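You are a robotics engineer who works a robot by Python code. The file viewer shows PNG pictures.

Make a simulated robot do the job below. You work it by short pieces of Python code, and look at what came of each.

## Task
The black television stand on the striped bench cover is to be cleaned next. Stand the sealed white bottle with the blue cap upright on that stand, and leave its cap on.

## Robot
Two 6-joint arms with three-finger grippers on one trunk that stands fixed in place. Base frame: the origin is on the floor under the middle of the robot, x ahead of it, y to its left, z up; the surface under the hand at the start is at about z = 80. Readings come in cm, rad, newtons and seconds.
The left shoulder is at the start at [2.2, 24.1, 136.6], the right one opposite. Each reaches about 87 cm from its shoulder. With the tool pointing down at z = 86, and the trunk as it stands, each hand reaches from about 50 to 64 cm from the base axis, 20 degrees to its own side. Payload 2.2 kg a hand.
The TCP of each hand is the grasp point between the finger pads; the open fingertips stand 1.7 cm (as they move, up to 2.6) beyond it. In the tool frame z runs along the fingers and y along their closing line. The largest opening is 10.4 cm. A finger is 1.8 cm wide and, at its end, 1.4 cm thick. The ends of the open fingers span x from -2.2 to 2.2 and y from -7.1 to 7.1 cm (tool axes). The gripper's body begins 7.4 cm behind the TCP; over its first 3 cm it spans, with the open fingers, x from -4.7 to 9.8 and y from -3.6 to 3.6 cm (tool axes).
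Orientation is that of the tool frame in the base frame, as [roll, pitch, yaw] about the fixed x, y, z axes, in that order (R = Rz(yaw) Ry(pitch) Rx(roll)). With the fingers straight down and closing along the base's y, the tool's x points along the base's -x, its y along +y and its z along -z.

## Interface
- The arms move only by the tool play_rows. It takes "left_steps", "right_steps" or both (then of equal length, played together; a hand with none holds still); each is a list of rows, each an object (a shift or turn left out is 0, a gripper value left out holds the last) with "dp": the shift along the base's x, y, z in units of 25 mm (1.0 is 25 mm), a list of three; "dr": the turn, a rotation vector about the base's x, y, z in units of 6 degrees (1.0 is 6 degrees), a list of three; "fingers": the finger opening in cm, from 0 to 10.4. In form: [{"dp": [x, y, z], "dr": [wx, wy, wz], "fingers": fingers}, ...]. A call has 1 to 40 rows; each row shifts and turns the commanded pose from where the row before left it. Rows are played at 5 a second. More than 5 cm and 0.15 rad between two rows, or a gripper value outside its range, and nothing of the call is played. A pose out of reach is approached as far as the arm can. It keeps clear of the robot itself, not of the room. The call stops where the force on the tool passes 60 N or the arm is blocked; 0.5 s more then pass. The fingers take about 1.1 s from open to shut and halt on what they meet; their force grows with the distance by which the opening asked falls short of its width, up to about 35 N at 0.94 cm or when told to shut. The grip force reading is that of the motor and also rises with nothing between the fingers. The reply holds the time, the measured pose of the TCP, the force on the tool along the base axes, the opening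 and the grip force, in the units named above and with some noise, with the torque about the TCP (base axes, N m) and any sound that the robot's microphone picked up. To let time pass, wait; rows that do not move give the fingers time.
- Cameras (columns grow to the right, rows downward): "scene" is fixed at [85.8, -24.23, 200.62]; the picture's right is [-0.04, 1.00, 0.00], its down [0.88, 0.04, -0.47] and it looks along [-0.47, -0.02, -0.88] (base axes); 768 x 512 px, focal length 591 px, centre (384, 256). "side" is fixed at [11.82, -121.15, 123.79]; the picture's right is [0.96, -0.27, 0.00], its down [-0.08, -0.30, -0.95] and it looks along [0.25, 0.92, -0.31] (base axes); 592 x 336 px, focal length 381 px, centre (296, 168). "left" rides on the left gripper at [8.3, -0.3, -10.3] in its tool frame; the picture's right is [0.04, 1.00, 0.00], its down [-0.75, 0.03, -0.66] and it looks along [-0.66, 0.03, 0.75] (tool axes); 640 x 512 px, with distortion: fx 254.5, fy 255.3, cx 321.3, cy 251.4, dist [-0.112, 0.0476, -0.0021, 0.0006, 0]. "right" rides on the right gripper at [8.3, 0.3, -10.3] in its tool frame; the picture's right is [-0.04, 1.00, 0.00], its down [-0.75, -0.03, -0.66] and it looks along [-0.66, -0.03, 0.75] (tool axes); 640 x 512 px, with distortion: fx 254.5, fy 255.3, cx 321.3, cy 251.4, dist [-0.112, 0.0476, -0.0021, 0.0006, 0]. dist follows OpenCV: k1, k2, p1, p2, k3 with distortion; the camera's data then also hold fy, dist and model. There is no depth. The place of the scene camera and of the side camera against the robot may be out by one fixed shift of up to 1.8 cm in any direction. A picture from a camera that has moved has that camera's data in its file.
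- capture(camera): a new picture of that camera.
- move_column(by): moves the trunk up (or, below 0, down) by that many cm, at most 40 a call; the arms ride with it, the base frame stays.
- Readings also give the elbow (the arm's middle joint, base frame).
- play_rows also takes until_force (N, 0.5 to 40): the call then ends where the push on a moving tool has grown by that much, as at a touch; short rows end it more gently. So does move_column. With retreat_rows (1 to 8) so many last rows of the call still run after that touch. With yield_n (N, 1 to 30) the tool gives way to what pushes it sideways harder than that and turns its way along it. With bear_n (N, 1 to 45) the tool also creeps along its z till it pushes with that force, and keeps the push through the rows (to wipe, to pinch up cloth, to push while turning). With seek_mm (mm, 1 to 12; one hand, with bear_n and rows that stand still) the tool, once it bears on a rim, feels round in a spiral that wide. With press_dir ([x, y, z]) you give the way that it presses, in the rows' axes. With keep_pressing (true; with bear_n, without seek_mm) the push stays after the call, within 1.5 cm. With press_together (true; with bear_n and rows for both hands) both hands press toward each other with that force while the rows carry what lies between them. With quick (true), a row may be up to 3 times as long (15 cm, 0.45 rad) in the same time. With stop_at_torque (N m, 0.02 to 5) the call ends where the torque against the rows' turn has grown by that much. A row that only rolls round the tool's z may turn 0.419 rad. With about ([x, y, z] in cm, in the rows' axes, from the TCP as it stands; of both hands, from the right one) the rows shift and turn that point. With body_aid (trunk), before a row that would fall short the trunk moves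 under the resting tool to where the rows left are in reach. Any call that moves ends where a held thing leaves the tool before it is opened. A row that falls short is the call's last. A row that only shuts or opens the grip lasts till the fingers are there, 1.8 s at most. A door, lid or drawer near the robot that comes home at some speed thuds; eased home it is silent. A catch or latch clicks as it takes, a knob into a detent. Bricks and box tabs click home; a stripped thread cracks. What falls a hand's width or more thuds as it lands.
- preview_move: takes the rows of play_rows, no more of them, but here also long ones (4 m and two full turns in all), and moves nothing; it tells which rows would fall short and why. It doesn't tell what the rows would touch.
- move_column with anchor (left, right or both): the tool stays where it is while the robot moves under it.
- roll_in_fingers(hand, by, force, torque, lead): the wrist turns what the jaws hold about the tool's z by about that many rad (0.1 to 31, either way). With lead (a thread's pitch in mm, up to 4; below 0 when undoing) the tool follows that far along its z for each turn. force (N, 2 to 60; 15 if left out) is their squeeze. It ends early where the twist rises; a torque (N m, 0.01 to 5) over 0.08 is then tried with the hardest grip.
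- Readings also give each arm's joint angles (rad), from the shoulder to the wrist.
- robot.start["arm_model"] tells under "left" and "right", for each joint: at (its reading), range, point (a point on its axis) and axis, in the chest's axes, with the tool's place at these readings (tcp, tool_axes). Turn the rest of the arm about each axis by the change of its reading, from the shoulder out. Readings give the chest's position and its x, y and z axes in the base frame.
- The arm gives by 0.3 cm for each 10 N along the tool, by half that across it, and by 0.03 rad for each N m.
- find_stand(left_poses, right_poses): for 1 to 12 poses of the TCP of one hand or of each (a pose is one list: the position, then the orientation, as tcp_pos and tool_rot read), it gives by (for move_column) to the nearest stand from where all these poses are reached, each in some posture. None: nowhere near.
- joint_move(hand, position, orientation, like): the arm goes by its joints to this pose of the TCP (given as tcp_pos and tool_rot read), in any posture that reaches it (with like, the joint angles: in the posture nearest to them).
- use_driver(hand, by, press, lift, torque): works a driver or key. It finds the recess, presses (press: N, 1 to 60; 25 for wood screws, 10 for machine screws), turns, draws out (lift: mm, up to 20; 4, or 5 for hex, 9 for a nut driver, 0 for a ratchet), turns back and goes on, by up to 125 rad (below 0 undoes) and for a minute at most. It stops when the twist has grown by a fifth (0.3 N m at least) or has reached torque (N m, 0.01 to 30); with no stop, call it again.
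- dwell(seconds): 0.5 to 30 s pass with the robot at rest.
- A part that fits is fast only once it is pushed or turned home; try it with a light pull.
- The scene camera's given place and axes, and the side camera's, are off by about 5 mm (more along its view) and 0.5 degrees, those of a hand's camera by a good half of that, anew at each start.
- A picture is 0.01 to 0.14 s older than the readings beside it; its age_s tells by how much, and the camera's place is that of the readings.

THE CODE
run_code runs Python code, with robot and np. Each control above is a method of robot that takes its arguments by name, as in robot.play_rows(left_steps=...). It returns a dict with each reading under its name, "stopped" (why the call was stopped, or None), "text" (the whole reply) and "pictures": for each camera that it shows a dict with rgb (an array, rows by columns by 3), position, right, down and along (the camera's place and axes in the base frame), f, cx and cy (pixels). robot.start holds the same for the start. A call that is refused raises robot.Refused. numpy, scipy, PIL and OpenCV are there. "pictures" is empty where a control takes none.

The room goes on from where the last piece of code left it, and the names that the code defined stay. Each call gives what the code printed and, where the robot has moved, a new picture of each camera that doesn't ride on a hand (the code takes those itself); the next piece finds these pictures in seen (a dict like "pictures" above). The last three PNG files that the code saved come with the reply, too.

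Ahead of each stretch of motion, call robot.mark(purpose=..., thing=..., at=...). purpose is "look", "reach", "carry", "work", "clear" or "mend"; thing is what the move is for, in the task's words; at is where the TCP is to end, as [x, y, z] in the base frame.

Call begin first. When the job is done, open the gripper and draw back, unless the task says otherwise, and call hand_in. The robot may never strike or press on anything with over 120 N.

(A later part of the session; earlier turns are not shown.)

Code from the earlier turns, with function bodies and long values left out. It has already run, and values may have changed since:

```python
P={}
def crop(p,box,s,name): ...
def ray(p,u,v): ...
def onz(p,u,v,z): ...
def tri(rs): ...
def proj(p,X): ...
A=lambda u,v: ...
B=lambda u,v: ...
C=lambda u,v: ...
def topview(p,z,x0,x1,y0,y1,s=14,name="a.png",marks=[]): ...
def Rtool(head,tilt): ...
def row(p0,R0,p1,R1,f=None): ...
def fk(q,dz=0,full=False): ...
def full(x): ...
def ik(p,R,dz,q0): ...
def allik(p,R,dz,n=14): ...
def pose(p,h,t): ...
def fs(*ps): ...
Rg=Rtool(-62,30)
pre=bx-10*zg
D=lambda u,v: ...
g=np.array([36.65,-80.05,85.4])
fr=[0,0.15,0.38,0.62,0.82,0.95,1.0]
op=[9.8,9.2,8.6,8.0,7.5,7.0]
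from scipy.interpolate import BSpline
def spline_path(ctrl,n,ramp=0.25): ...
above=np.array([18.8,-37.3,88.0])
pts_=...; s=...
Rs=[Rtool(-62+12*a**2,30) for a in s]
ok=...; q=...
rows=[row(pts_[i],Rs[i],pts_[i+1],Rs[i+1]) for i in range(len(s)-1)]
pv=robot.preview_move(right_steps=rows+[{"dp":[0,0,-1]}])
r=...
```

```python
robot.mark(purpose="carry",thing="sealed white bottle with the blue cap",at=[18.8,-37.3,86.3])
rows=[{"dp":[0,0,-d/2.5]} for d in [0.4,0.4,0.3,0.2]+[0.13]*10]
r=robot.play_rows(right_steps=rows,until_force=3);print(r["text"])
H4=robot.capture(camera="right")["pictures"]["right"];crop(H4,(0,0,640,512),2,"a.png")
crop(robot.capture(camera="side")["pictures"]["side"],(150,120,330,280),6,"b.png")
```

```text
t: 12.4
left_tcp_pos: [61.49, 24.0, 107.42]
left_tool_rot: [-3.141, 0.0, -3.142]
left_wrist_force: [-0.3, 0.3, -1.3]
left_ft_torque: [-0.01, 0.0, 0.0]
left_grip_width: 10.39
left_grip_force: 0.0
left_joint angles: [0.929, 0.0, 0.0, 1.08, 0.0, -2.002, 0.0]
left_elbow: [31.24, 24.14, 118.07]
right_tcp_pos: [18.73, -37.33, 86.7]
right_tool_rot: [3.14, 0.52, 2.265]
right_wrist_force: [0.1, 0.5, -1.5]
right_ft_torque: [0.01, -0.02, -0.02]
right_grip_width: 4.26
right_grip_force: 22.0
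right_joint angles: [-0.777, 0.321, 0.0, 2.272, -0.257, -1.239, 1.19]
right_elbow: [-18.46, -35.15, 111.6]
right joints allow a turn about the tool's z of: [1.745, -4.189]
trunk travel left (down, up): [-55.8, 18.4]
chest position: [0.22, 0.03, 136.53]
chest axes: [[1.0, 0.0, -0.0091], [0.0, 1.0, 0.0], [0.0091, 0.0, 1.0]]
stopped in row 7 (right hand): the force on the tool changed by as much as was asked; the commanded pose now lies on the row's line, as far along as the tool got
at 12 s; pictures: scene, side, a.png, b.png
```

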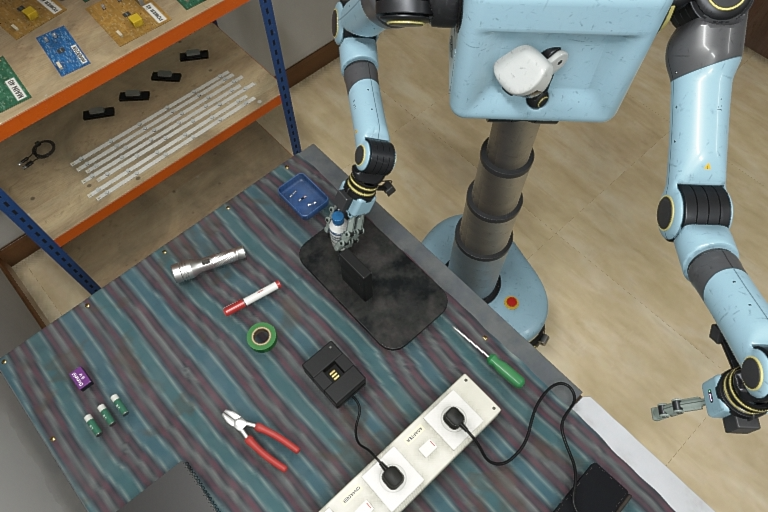

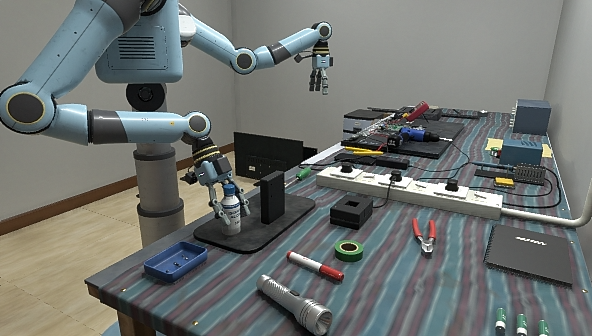

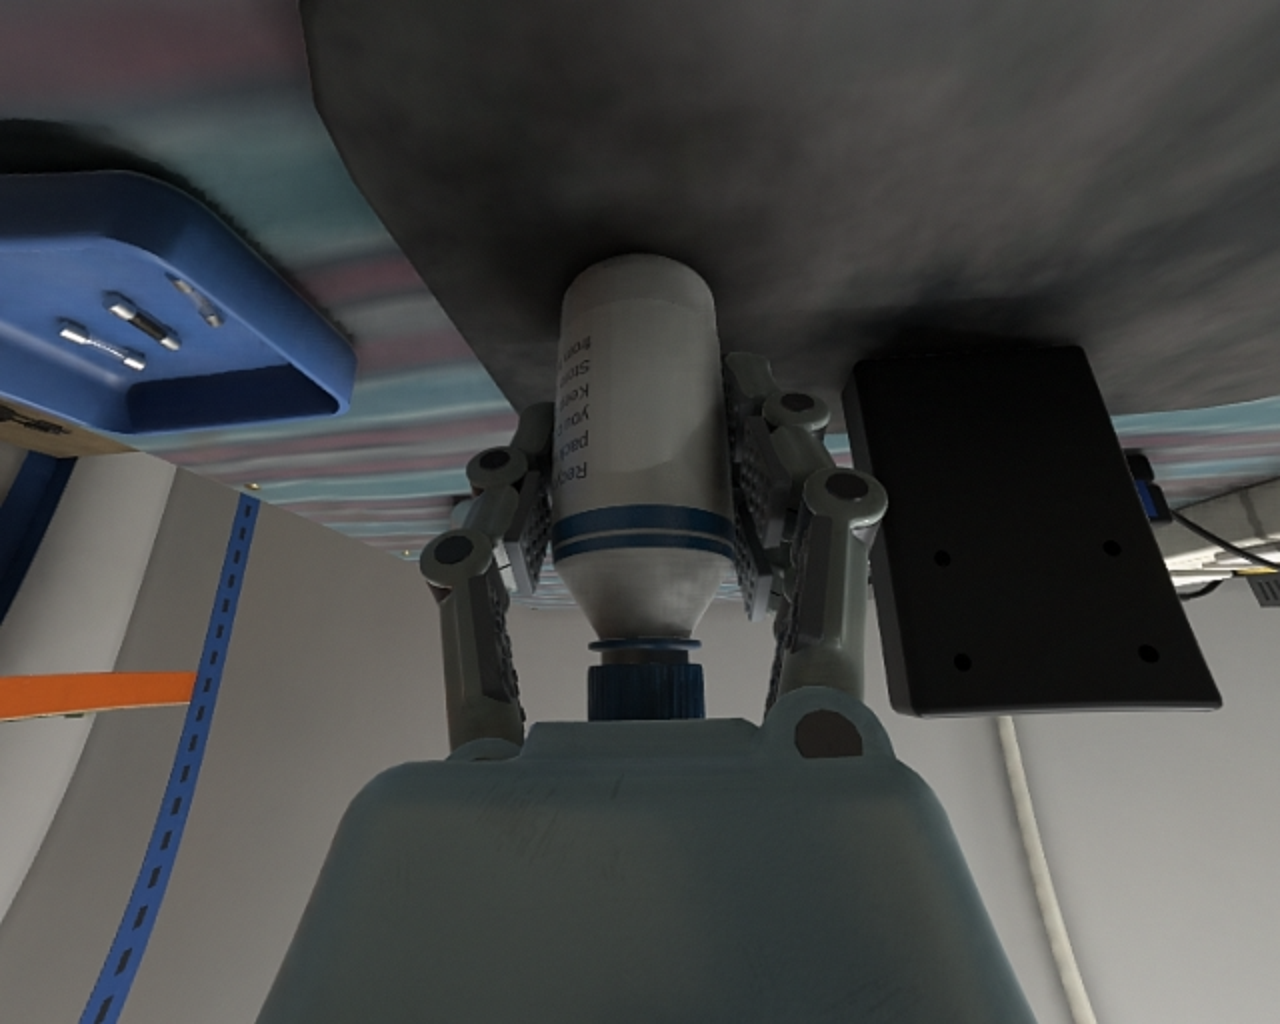

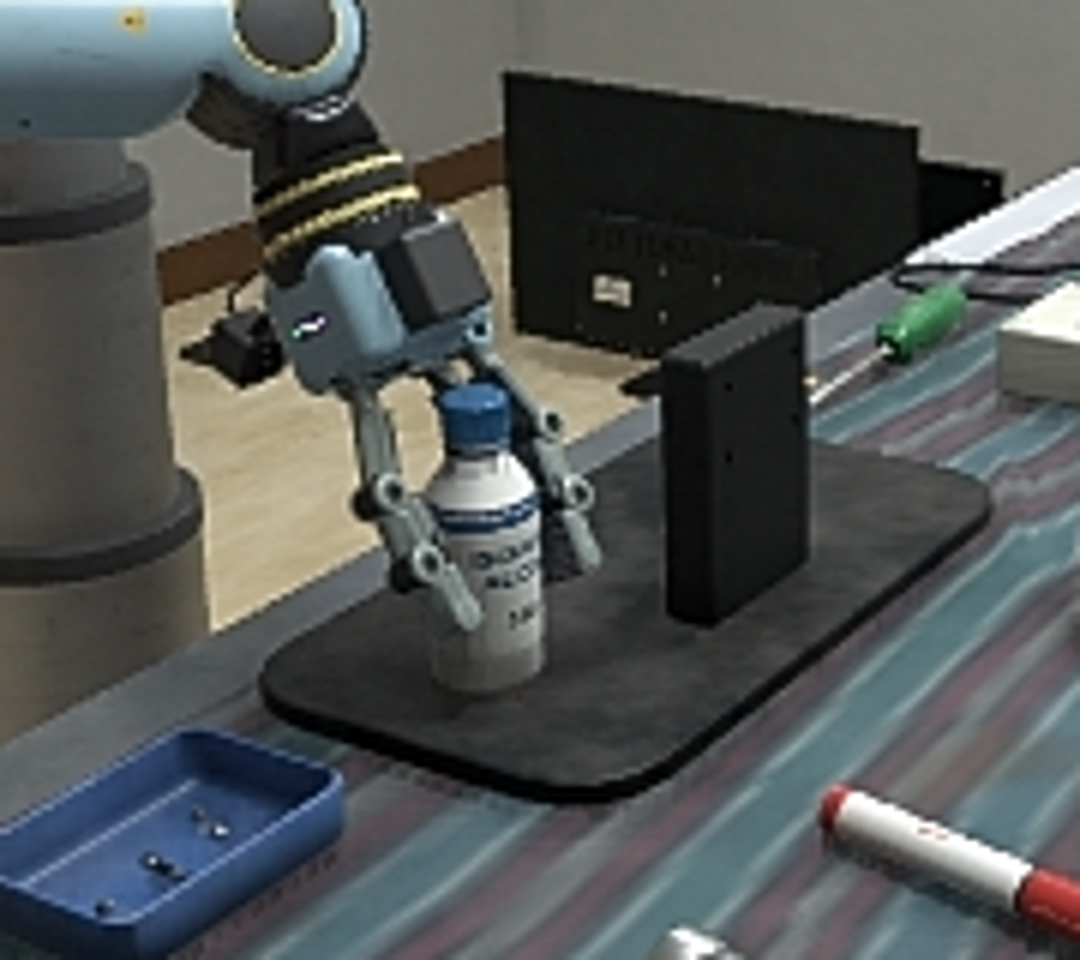

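```python
r=robot.dwell(seconds=0.6);print({k:v for k,v in r.items() if k.startswith("right_") and ("force" in k or "tcp" in k)})
E=lambda u,v:ray(H4,u/2,v/2)
print("post base near",tri([E(843,392),ray(P["side"],150+712/6,120+626/6)]),tri([E(858,362),ray(P["side"],150+669/6,120+614/6)]))
print("post top",tri([E(913,715),ray(P["side"],150+662/6,120+358/6)]),tri([E(1220,707),ray(P["side"],150+765/6,120+305/6)]))
pl=np.array([18.8,-37.3,86.7])
def check(ctrl,h1,t1,n=10):
    pts_,s=spline_path(ctrl,n,0.3);Rs=[Rtool(-50+(h1+50)*a,30+(t1-30)*a) for a in s]
    q=np.array(r["right_joint angles"])
    for p,R in zip(pts_,Rs):
        q,e=ik(p,R,0,q);print(p,q,round(e,2),"cap in tool",R.inv().apply(np.array([18.8,-37.3,92.6])-p))
    rows=[row(pts_[i],Rs[i],pts_[i+1],Rs[i+1]) for i in range(n)]
    print(robot.preview_move(right_steps=rows)["text"]);return rows
hd=np.array([np.cos(np.radians(-50)),np.sin(np.radians(-50)),0])
a=check([pl,pl-12*Rtool(-50,30).as_matrix()[:,2]],-50,30)
b=check([pl,pl+[0,0,5],pl+hd*2+[0,0,10],pl+hd*7+[0,0,14]],-50,55)
```

```text
{'right_tcp_pos': [18.74, -37.34, 86.7], 'right_wrist_force': [-0.1, -0.5, -0.5], 'right_mean force': [0.35, 0.09, -1.02], 'right_grip_force': 22.1}
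post base near (array([ 28.26, -36.3 ,  81.04]), [0.06, 0.06]) (array([ 26.74, -34.77,  81.09]), [0.04, 0.04])
post top (array([ 26.76, -35.03,  92.72]), [0.08, 0.08]) (array([ 32.31, -29.33,  92.67]), [0.09, 0.09])
[ 18.8 -37.3  86.7] [-0.78  0.32  0.    2.27 -0.26 -1.24  1.19] 0.0 cap in tool [-2.95 -0.   -5.11]
[ 18.67 -37.15  87.04] [-0.78  0.32  0.    2.29 -0.26 -1.25  1.18] 0.0 cap in tool [-2.95  0.   -4.71]
[ 18.37 -36.79  87.85] [-0.8   0.31  0.    2.32 -0.27 -1.26  1.18] 0.0 cap in tool [-2.95 -0.   -3.78]
[ 17.9  -36.23  89.12] [-0.82  0.3   0.    2.37 -0.28 -1.29  1.16] 0.0 cap in tool [-2.95 -0.   -2.32]
[ 17.39 -35.62  90.51] [-0.84  0.27  0.    2.42 -0.29 -1.32  1.14] 0.0 cap in tool [-2.95  0.   -0.71]
[ 16.87 -35.    91.9 ] [-0.86  0.25  0.    2.47 -0.31 -1.34  1.12] 0.0 cap in tool [-2.95  0.    0.89]
[ 16.36 -34.39  93.29] [-0.87  0.2   0.    2.51 -0.33 -1.36  1.08] 0.23 cap in tool [-2.95 -0.    2.49]
[ 15.84 -33.77  94.67] [-0.88  0.1   0.    2.51 -0.4  -1.33  1.  ] 1.65 cap in tool [-2.95  0.    4.1 ]
[ 15.37 -33.21  95.94] [-0.88 -0.02  0.    2.51 -0.48 -1.28  0.93] 2.89 cap in tool [-2.95  0.    5.56]
[ 15.07 -32.86  96.75] [-0.89 -0.11  0.    2.51 -0.54 -1.23  0.87] 3.65 cap in tool [-2.95 -0.    6.49]
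[ 14.94 -32.7   97.09] [-0.9  -0.14  0.    2.51 -0.56 -1.21  0.85] 3.96 cap in tool [-2.95  0.    6.89]
right hand would fall short: row 7, 8, 9, 10 (row 7: joint 3 at its end (1 is at the shoulder); short by 1.6 cm and 0.0 rad; the last pose is in reach with the trunk moved by 5.0 cm; with body_aid the robot looks for a place from which the rows are in reach)
[ 18.8 -37.3  86.7] [-0.78  0.32  0.    2.27 -0.26 -1.24  1.19] 0.0 cap in tool [-2.95 -0.   -5.11]
[ 18.8  -37.31  87.23] [-0.78  0.32  0.    2.29 -0.28 -1.24  1.19] 0.0 cap in tool [-2.74  0.   -4.61]
[ 18.86 -37.37  88.49] [-0.8   0.31  0.    2.32 -0.32 -1.25  1.19] 0.0 cap in tool [-2.15  0.   -3.5 ]
[ 19.05 -37.6   90.45] [-0.82  0.3   0.    2.37 -0.38 -1.26  1.19] 0.0 cap in tool [-0.94  0.   -1.98]
[ 19.43 -38.06  92.53] [-0.83  0.3   0.    2.42 -0.43 -1.27  1.2 ] 0.0 cap in tool [ 0.72  0.   -0.68]
[ 19.99 -38.71  94.52] [-0.84  0.32  0.    2.46 -0.48 -1.28  1.22] 0.0 cap in tool [ 2.66 -0.    0.17]
[ 20.7  -39.56  96.38] [-0.83  0.35  0.    2.49 -0.51 -1.3   1.24] 0.0 cap in tool [ 4.77 -0.    0.52]
[ 21.55 -40.57  98.1 ] [-0.83  0.41  0.    2.51 -0.54 -1.33  1.28] 0.0 cap in tool [6.96 0.   0.36]
[ 22.43 -41.63  99.53] [-0.82  0.46  0.    2.51 -0.57 -1.35  1.32] 0.04 cap in tool [ 8.93  0.   -0.22]
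[ 23.03 -42.35 100.36] [-0.81  0.51  0.    2.51 -0.58 -1.37  1.35] 0.08 cap in tool [10.15 -0.   -0.8 ]
[ 23.3  -42.66 100.7 ] [-0.81  0.53  0.    2.51 -0.58 -1.37  1.37] 0.07 cap in tool [10.65 -0.   -1.09]
every row is in reach
at 13 s; pictures: scene, side
```

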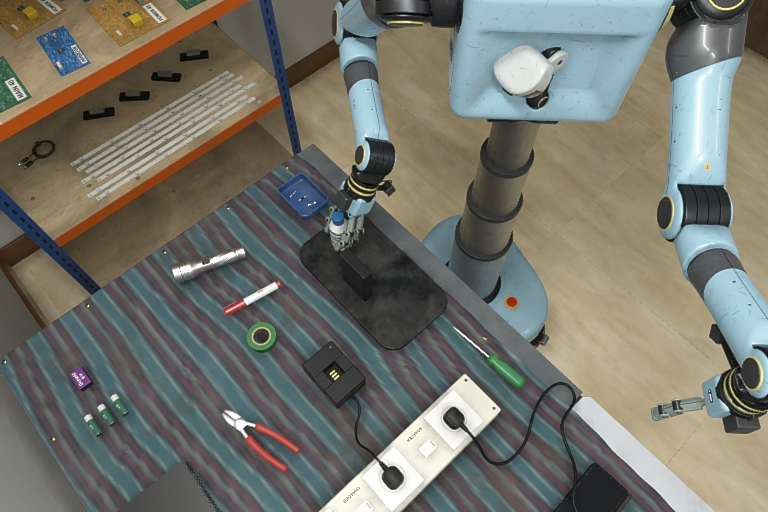

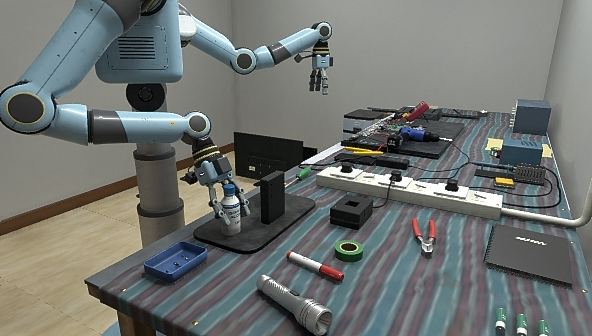

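```python
r=robot.play_rows(right_steps=[{"dp":[0,0,-0.12/2.5]},{},{}])
print(r["right_tcp_pos"],r["right_wrist_force"],r.get("right_mean force"))
pl=np.array([18.8,-37.3,86.58]);end=pl+hd*10+[0,0,14.5]
if r["right_mean force"][2]>-0.3:
    out=check([pl,pl+[0,0,5],pl+hd*2+[0,0,10.5],end],-50,52,n=9)
    if robot.preview_move(right_steps=out)["text"].startswith("every row"):
        robot.mark(purpose="clear",thing="sealed white bottle with the blue cap",at=end.tolist())
        r=robot.play_rows(right_steps=[{"fingers":7.2}]+out);print(r["text"])
crop(robot.capture(camera="right")["pictures"]["right"],(0,0,640,512),2,"a.png")
crop(robot.capture(camera="side")["pictures"]["side"],(150,100,330,280),6,"b.png")
crop(robot.capture(camera="scene")["pictures"]["scene"],(260,150,470,360),5,"c.png")
```

```text
[18.95, -37.18, 86.65] [0.4, -0.4, 1.9] [-0.43, -0.91, 2.29]
[ 18.8  -37.3   86.58] [-0.78  0.32  0.    2.27 -0.26 -1.23  1.19] 0.0 cap in tool [-3.01 -0.   -5.21]
[ 18.81 -37.31  87.31] [-0.78  0.32  0.    2.29 -0.28 -1.24  1.19] 0.0 cap in tool [-2.7   0.   -4.55]
[ 18.91 -37.43  89.04] [-0.8   0.32  0.    2.34 -0.31 -1.26  1.19] 0.0 cap in tool [-1.78 -0.   -3.08]
[ 19.33 -37.93  91.71] [-0.82  0.34  0.    2.41 -0.36 -1.3   1.21] 0.0 cap in tool [ 0.14 -0.   -1.21]
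[ 20.08 -38.82  94.19] [-0.82  0.39  0.    2.46 -0.38 -1.34  1.24] 0.0 cap in tool [ 2.55 -0.   -0.03]
[ 21.13 -40.07  96.4 ] [-0.81  0.48  0.    2.49 -0.39 -1.39  1.3 ] 0.0 cap in tool [ 5.23 -0.    0.34]
[ 22.4  -41.59  98.29] [-0.8   0.59  0.    2.51 -0.39 -1.43  1.38] 0.0 cap in tool [ 7.98 -0.   -0.06]
[ 23.84 -43.31  99.88] [-0.78  0.72  0.    2.51 -0.37 -1.47  1.48] 0.0 cap in tool [10.63 -0.   -1.16]
[ 24.81 -44.46 100.75] [-0.78  0.81  0.    2.5  -0.36 -1.49  1.54] 0.0 cap in tool [12.21  0.   -2.17]
[ 25.23 -44.96 101.08] [-0.77  0.84  0.    2.5  -0.35 -1.5   1.57] 0.0 cap in tool [12.84 -0.   -2.66]
every row is in reach
t: 16.6
left_tcp_pos: [61.47, 24.02, 107.42]
left_tool_rot: [-3.141, 0.0, -3.142]
left_wrist_force: [-0.4, 0.8, -0.4]
left_ft_torque: [-0.05, -0.01, 0.01]
left_grip_width: 10.39
left_grip_force: 0.0
left_joint angles: [0.929, 0.0, 0.0, 1.08, 0.0, -2.002, 0.0]
left_elbow: [31.24, 24.14, 118.07]
right_tcp_pos: [25.35, -44.97, 101.09]
right_tool_rot: [3.14, 0.91, 2.273]
right_wrist_force: [-0.2, 0.4, 0.1]
right_ft_torque: [0.01, 0.01, 0.03]
right_grip_width: 7.22
right_grip_force: 0.0
right_joint angles: [-0.778, 0.841, 0.0, 2.496, -0.356, -1.489, 1.573]
right_elbow: [-11.88, -49.73, 118.09]
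right joints allow a turn about the tool's z of: [1.396, -4.538]
trunk travel left (down, up): [-55.8, 18.4]
chest position: [0.2, 0.04, 136.53]
chest axes: [[1.0, 0.0, -0.0089], [0.0, 1.0, -0.0001], [0.0089, 0.0001, 1.0]]
at 17 s; pictures: scene, side, a.png, b.png, c.png
```

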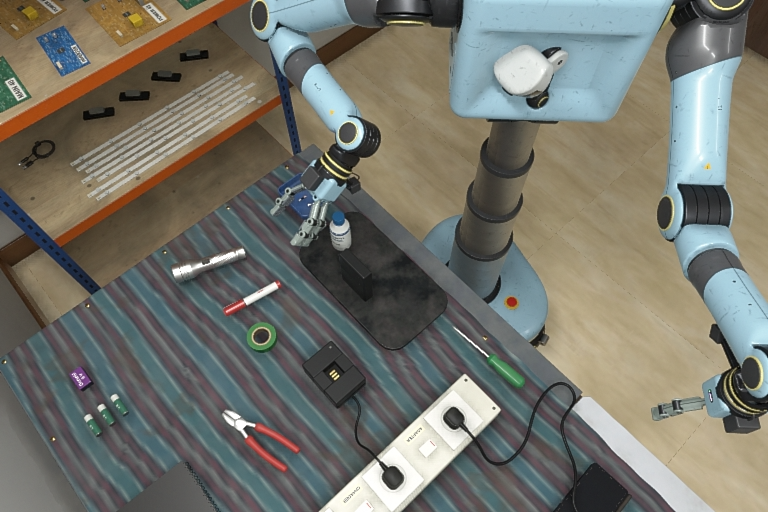

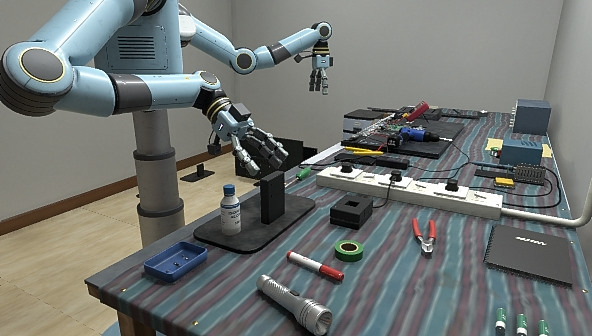

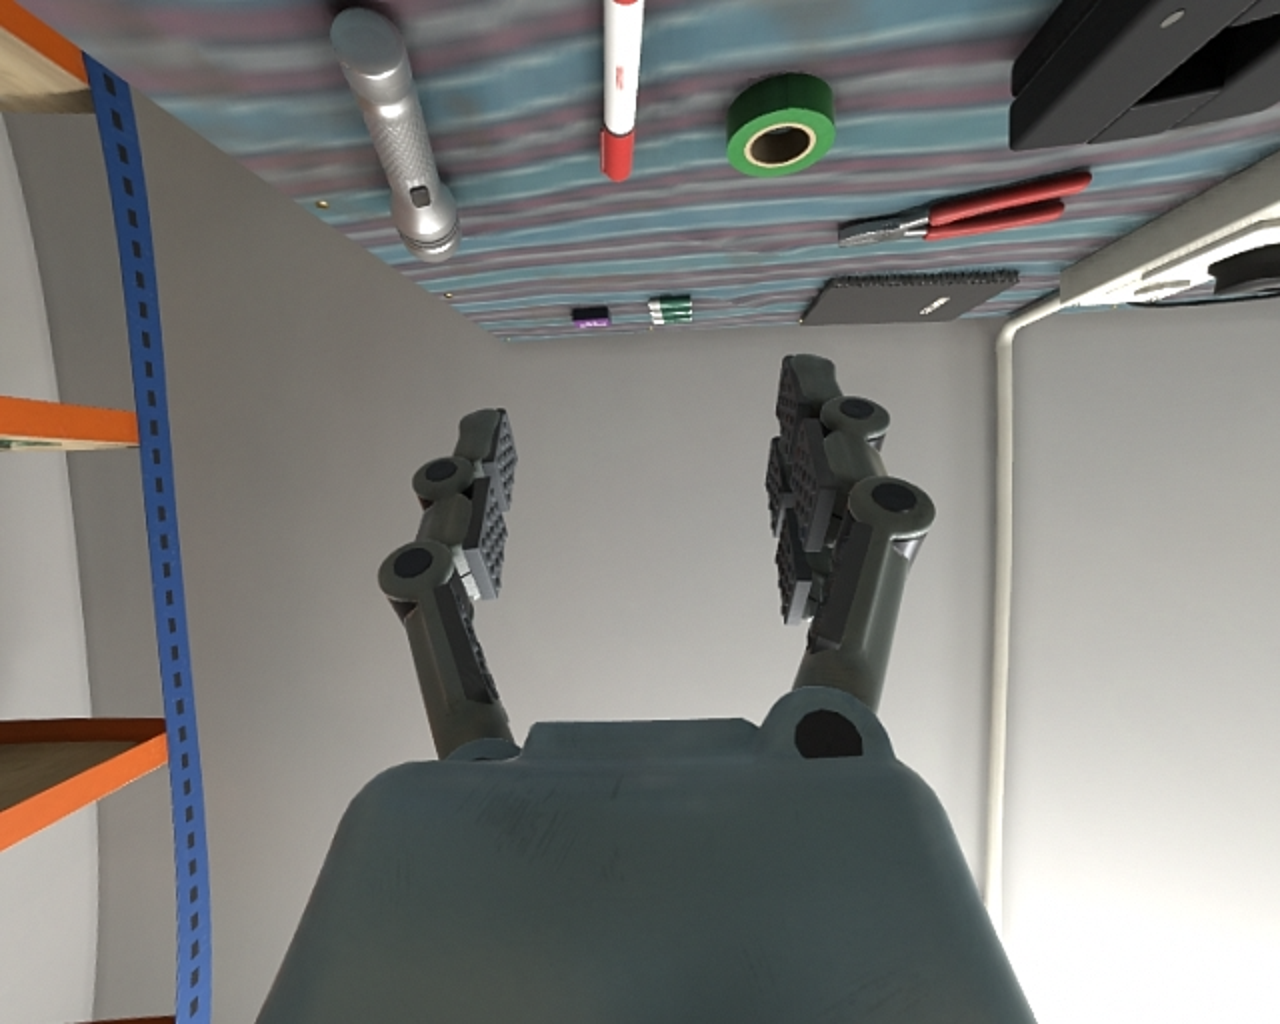

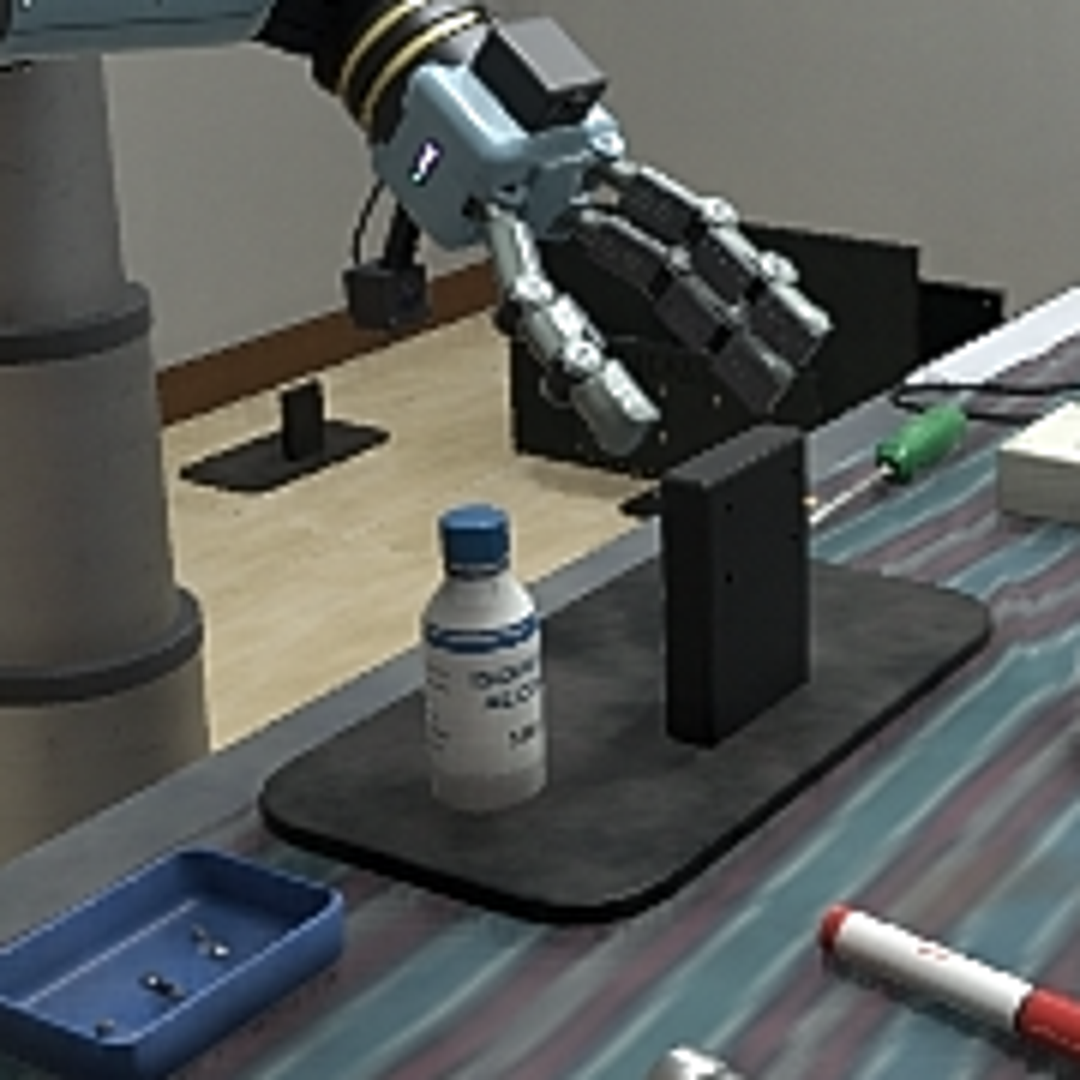

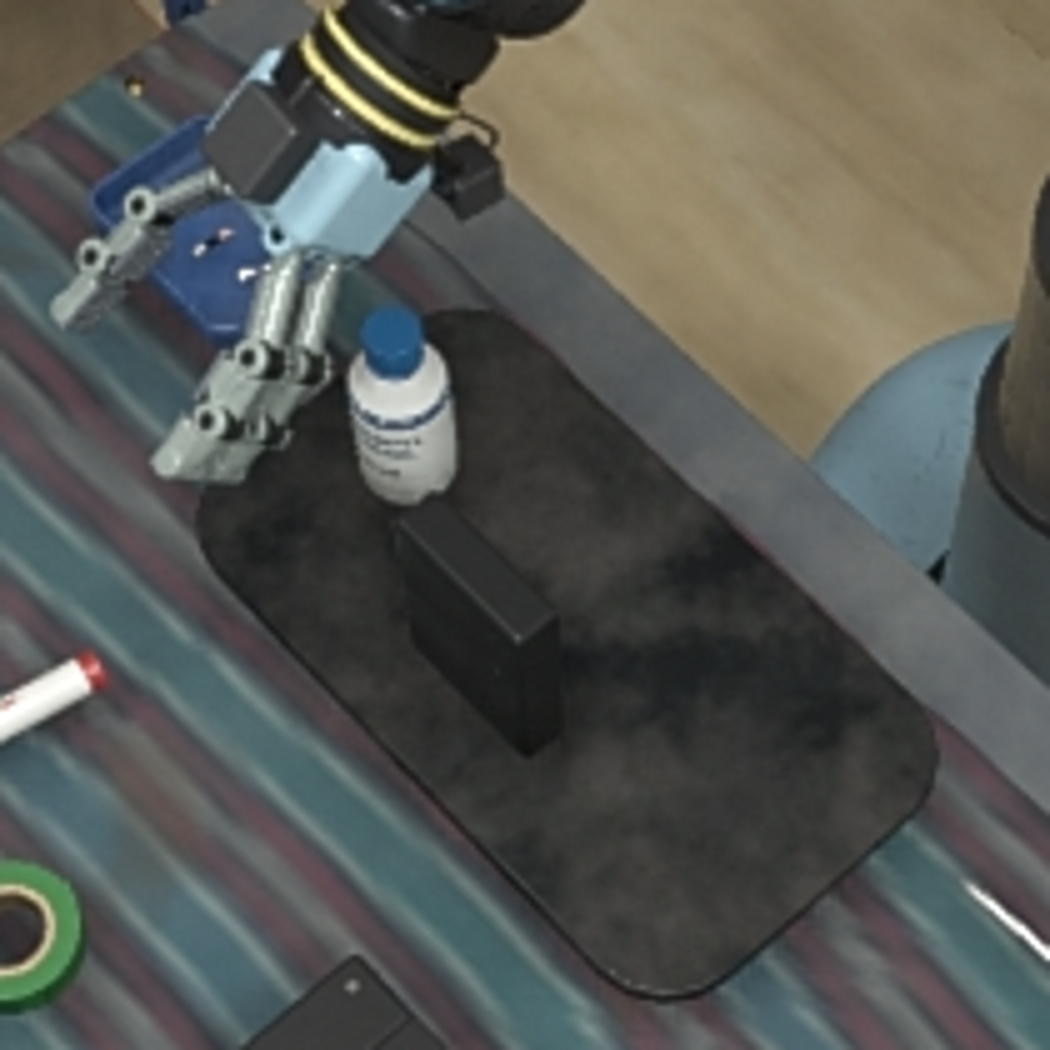

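Request:
hand_in()

```text
Handed in.
```

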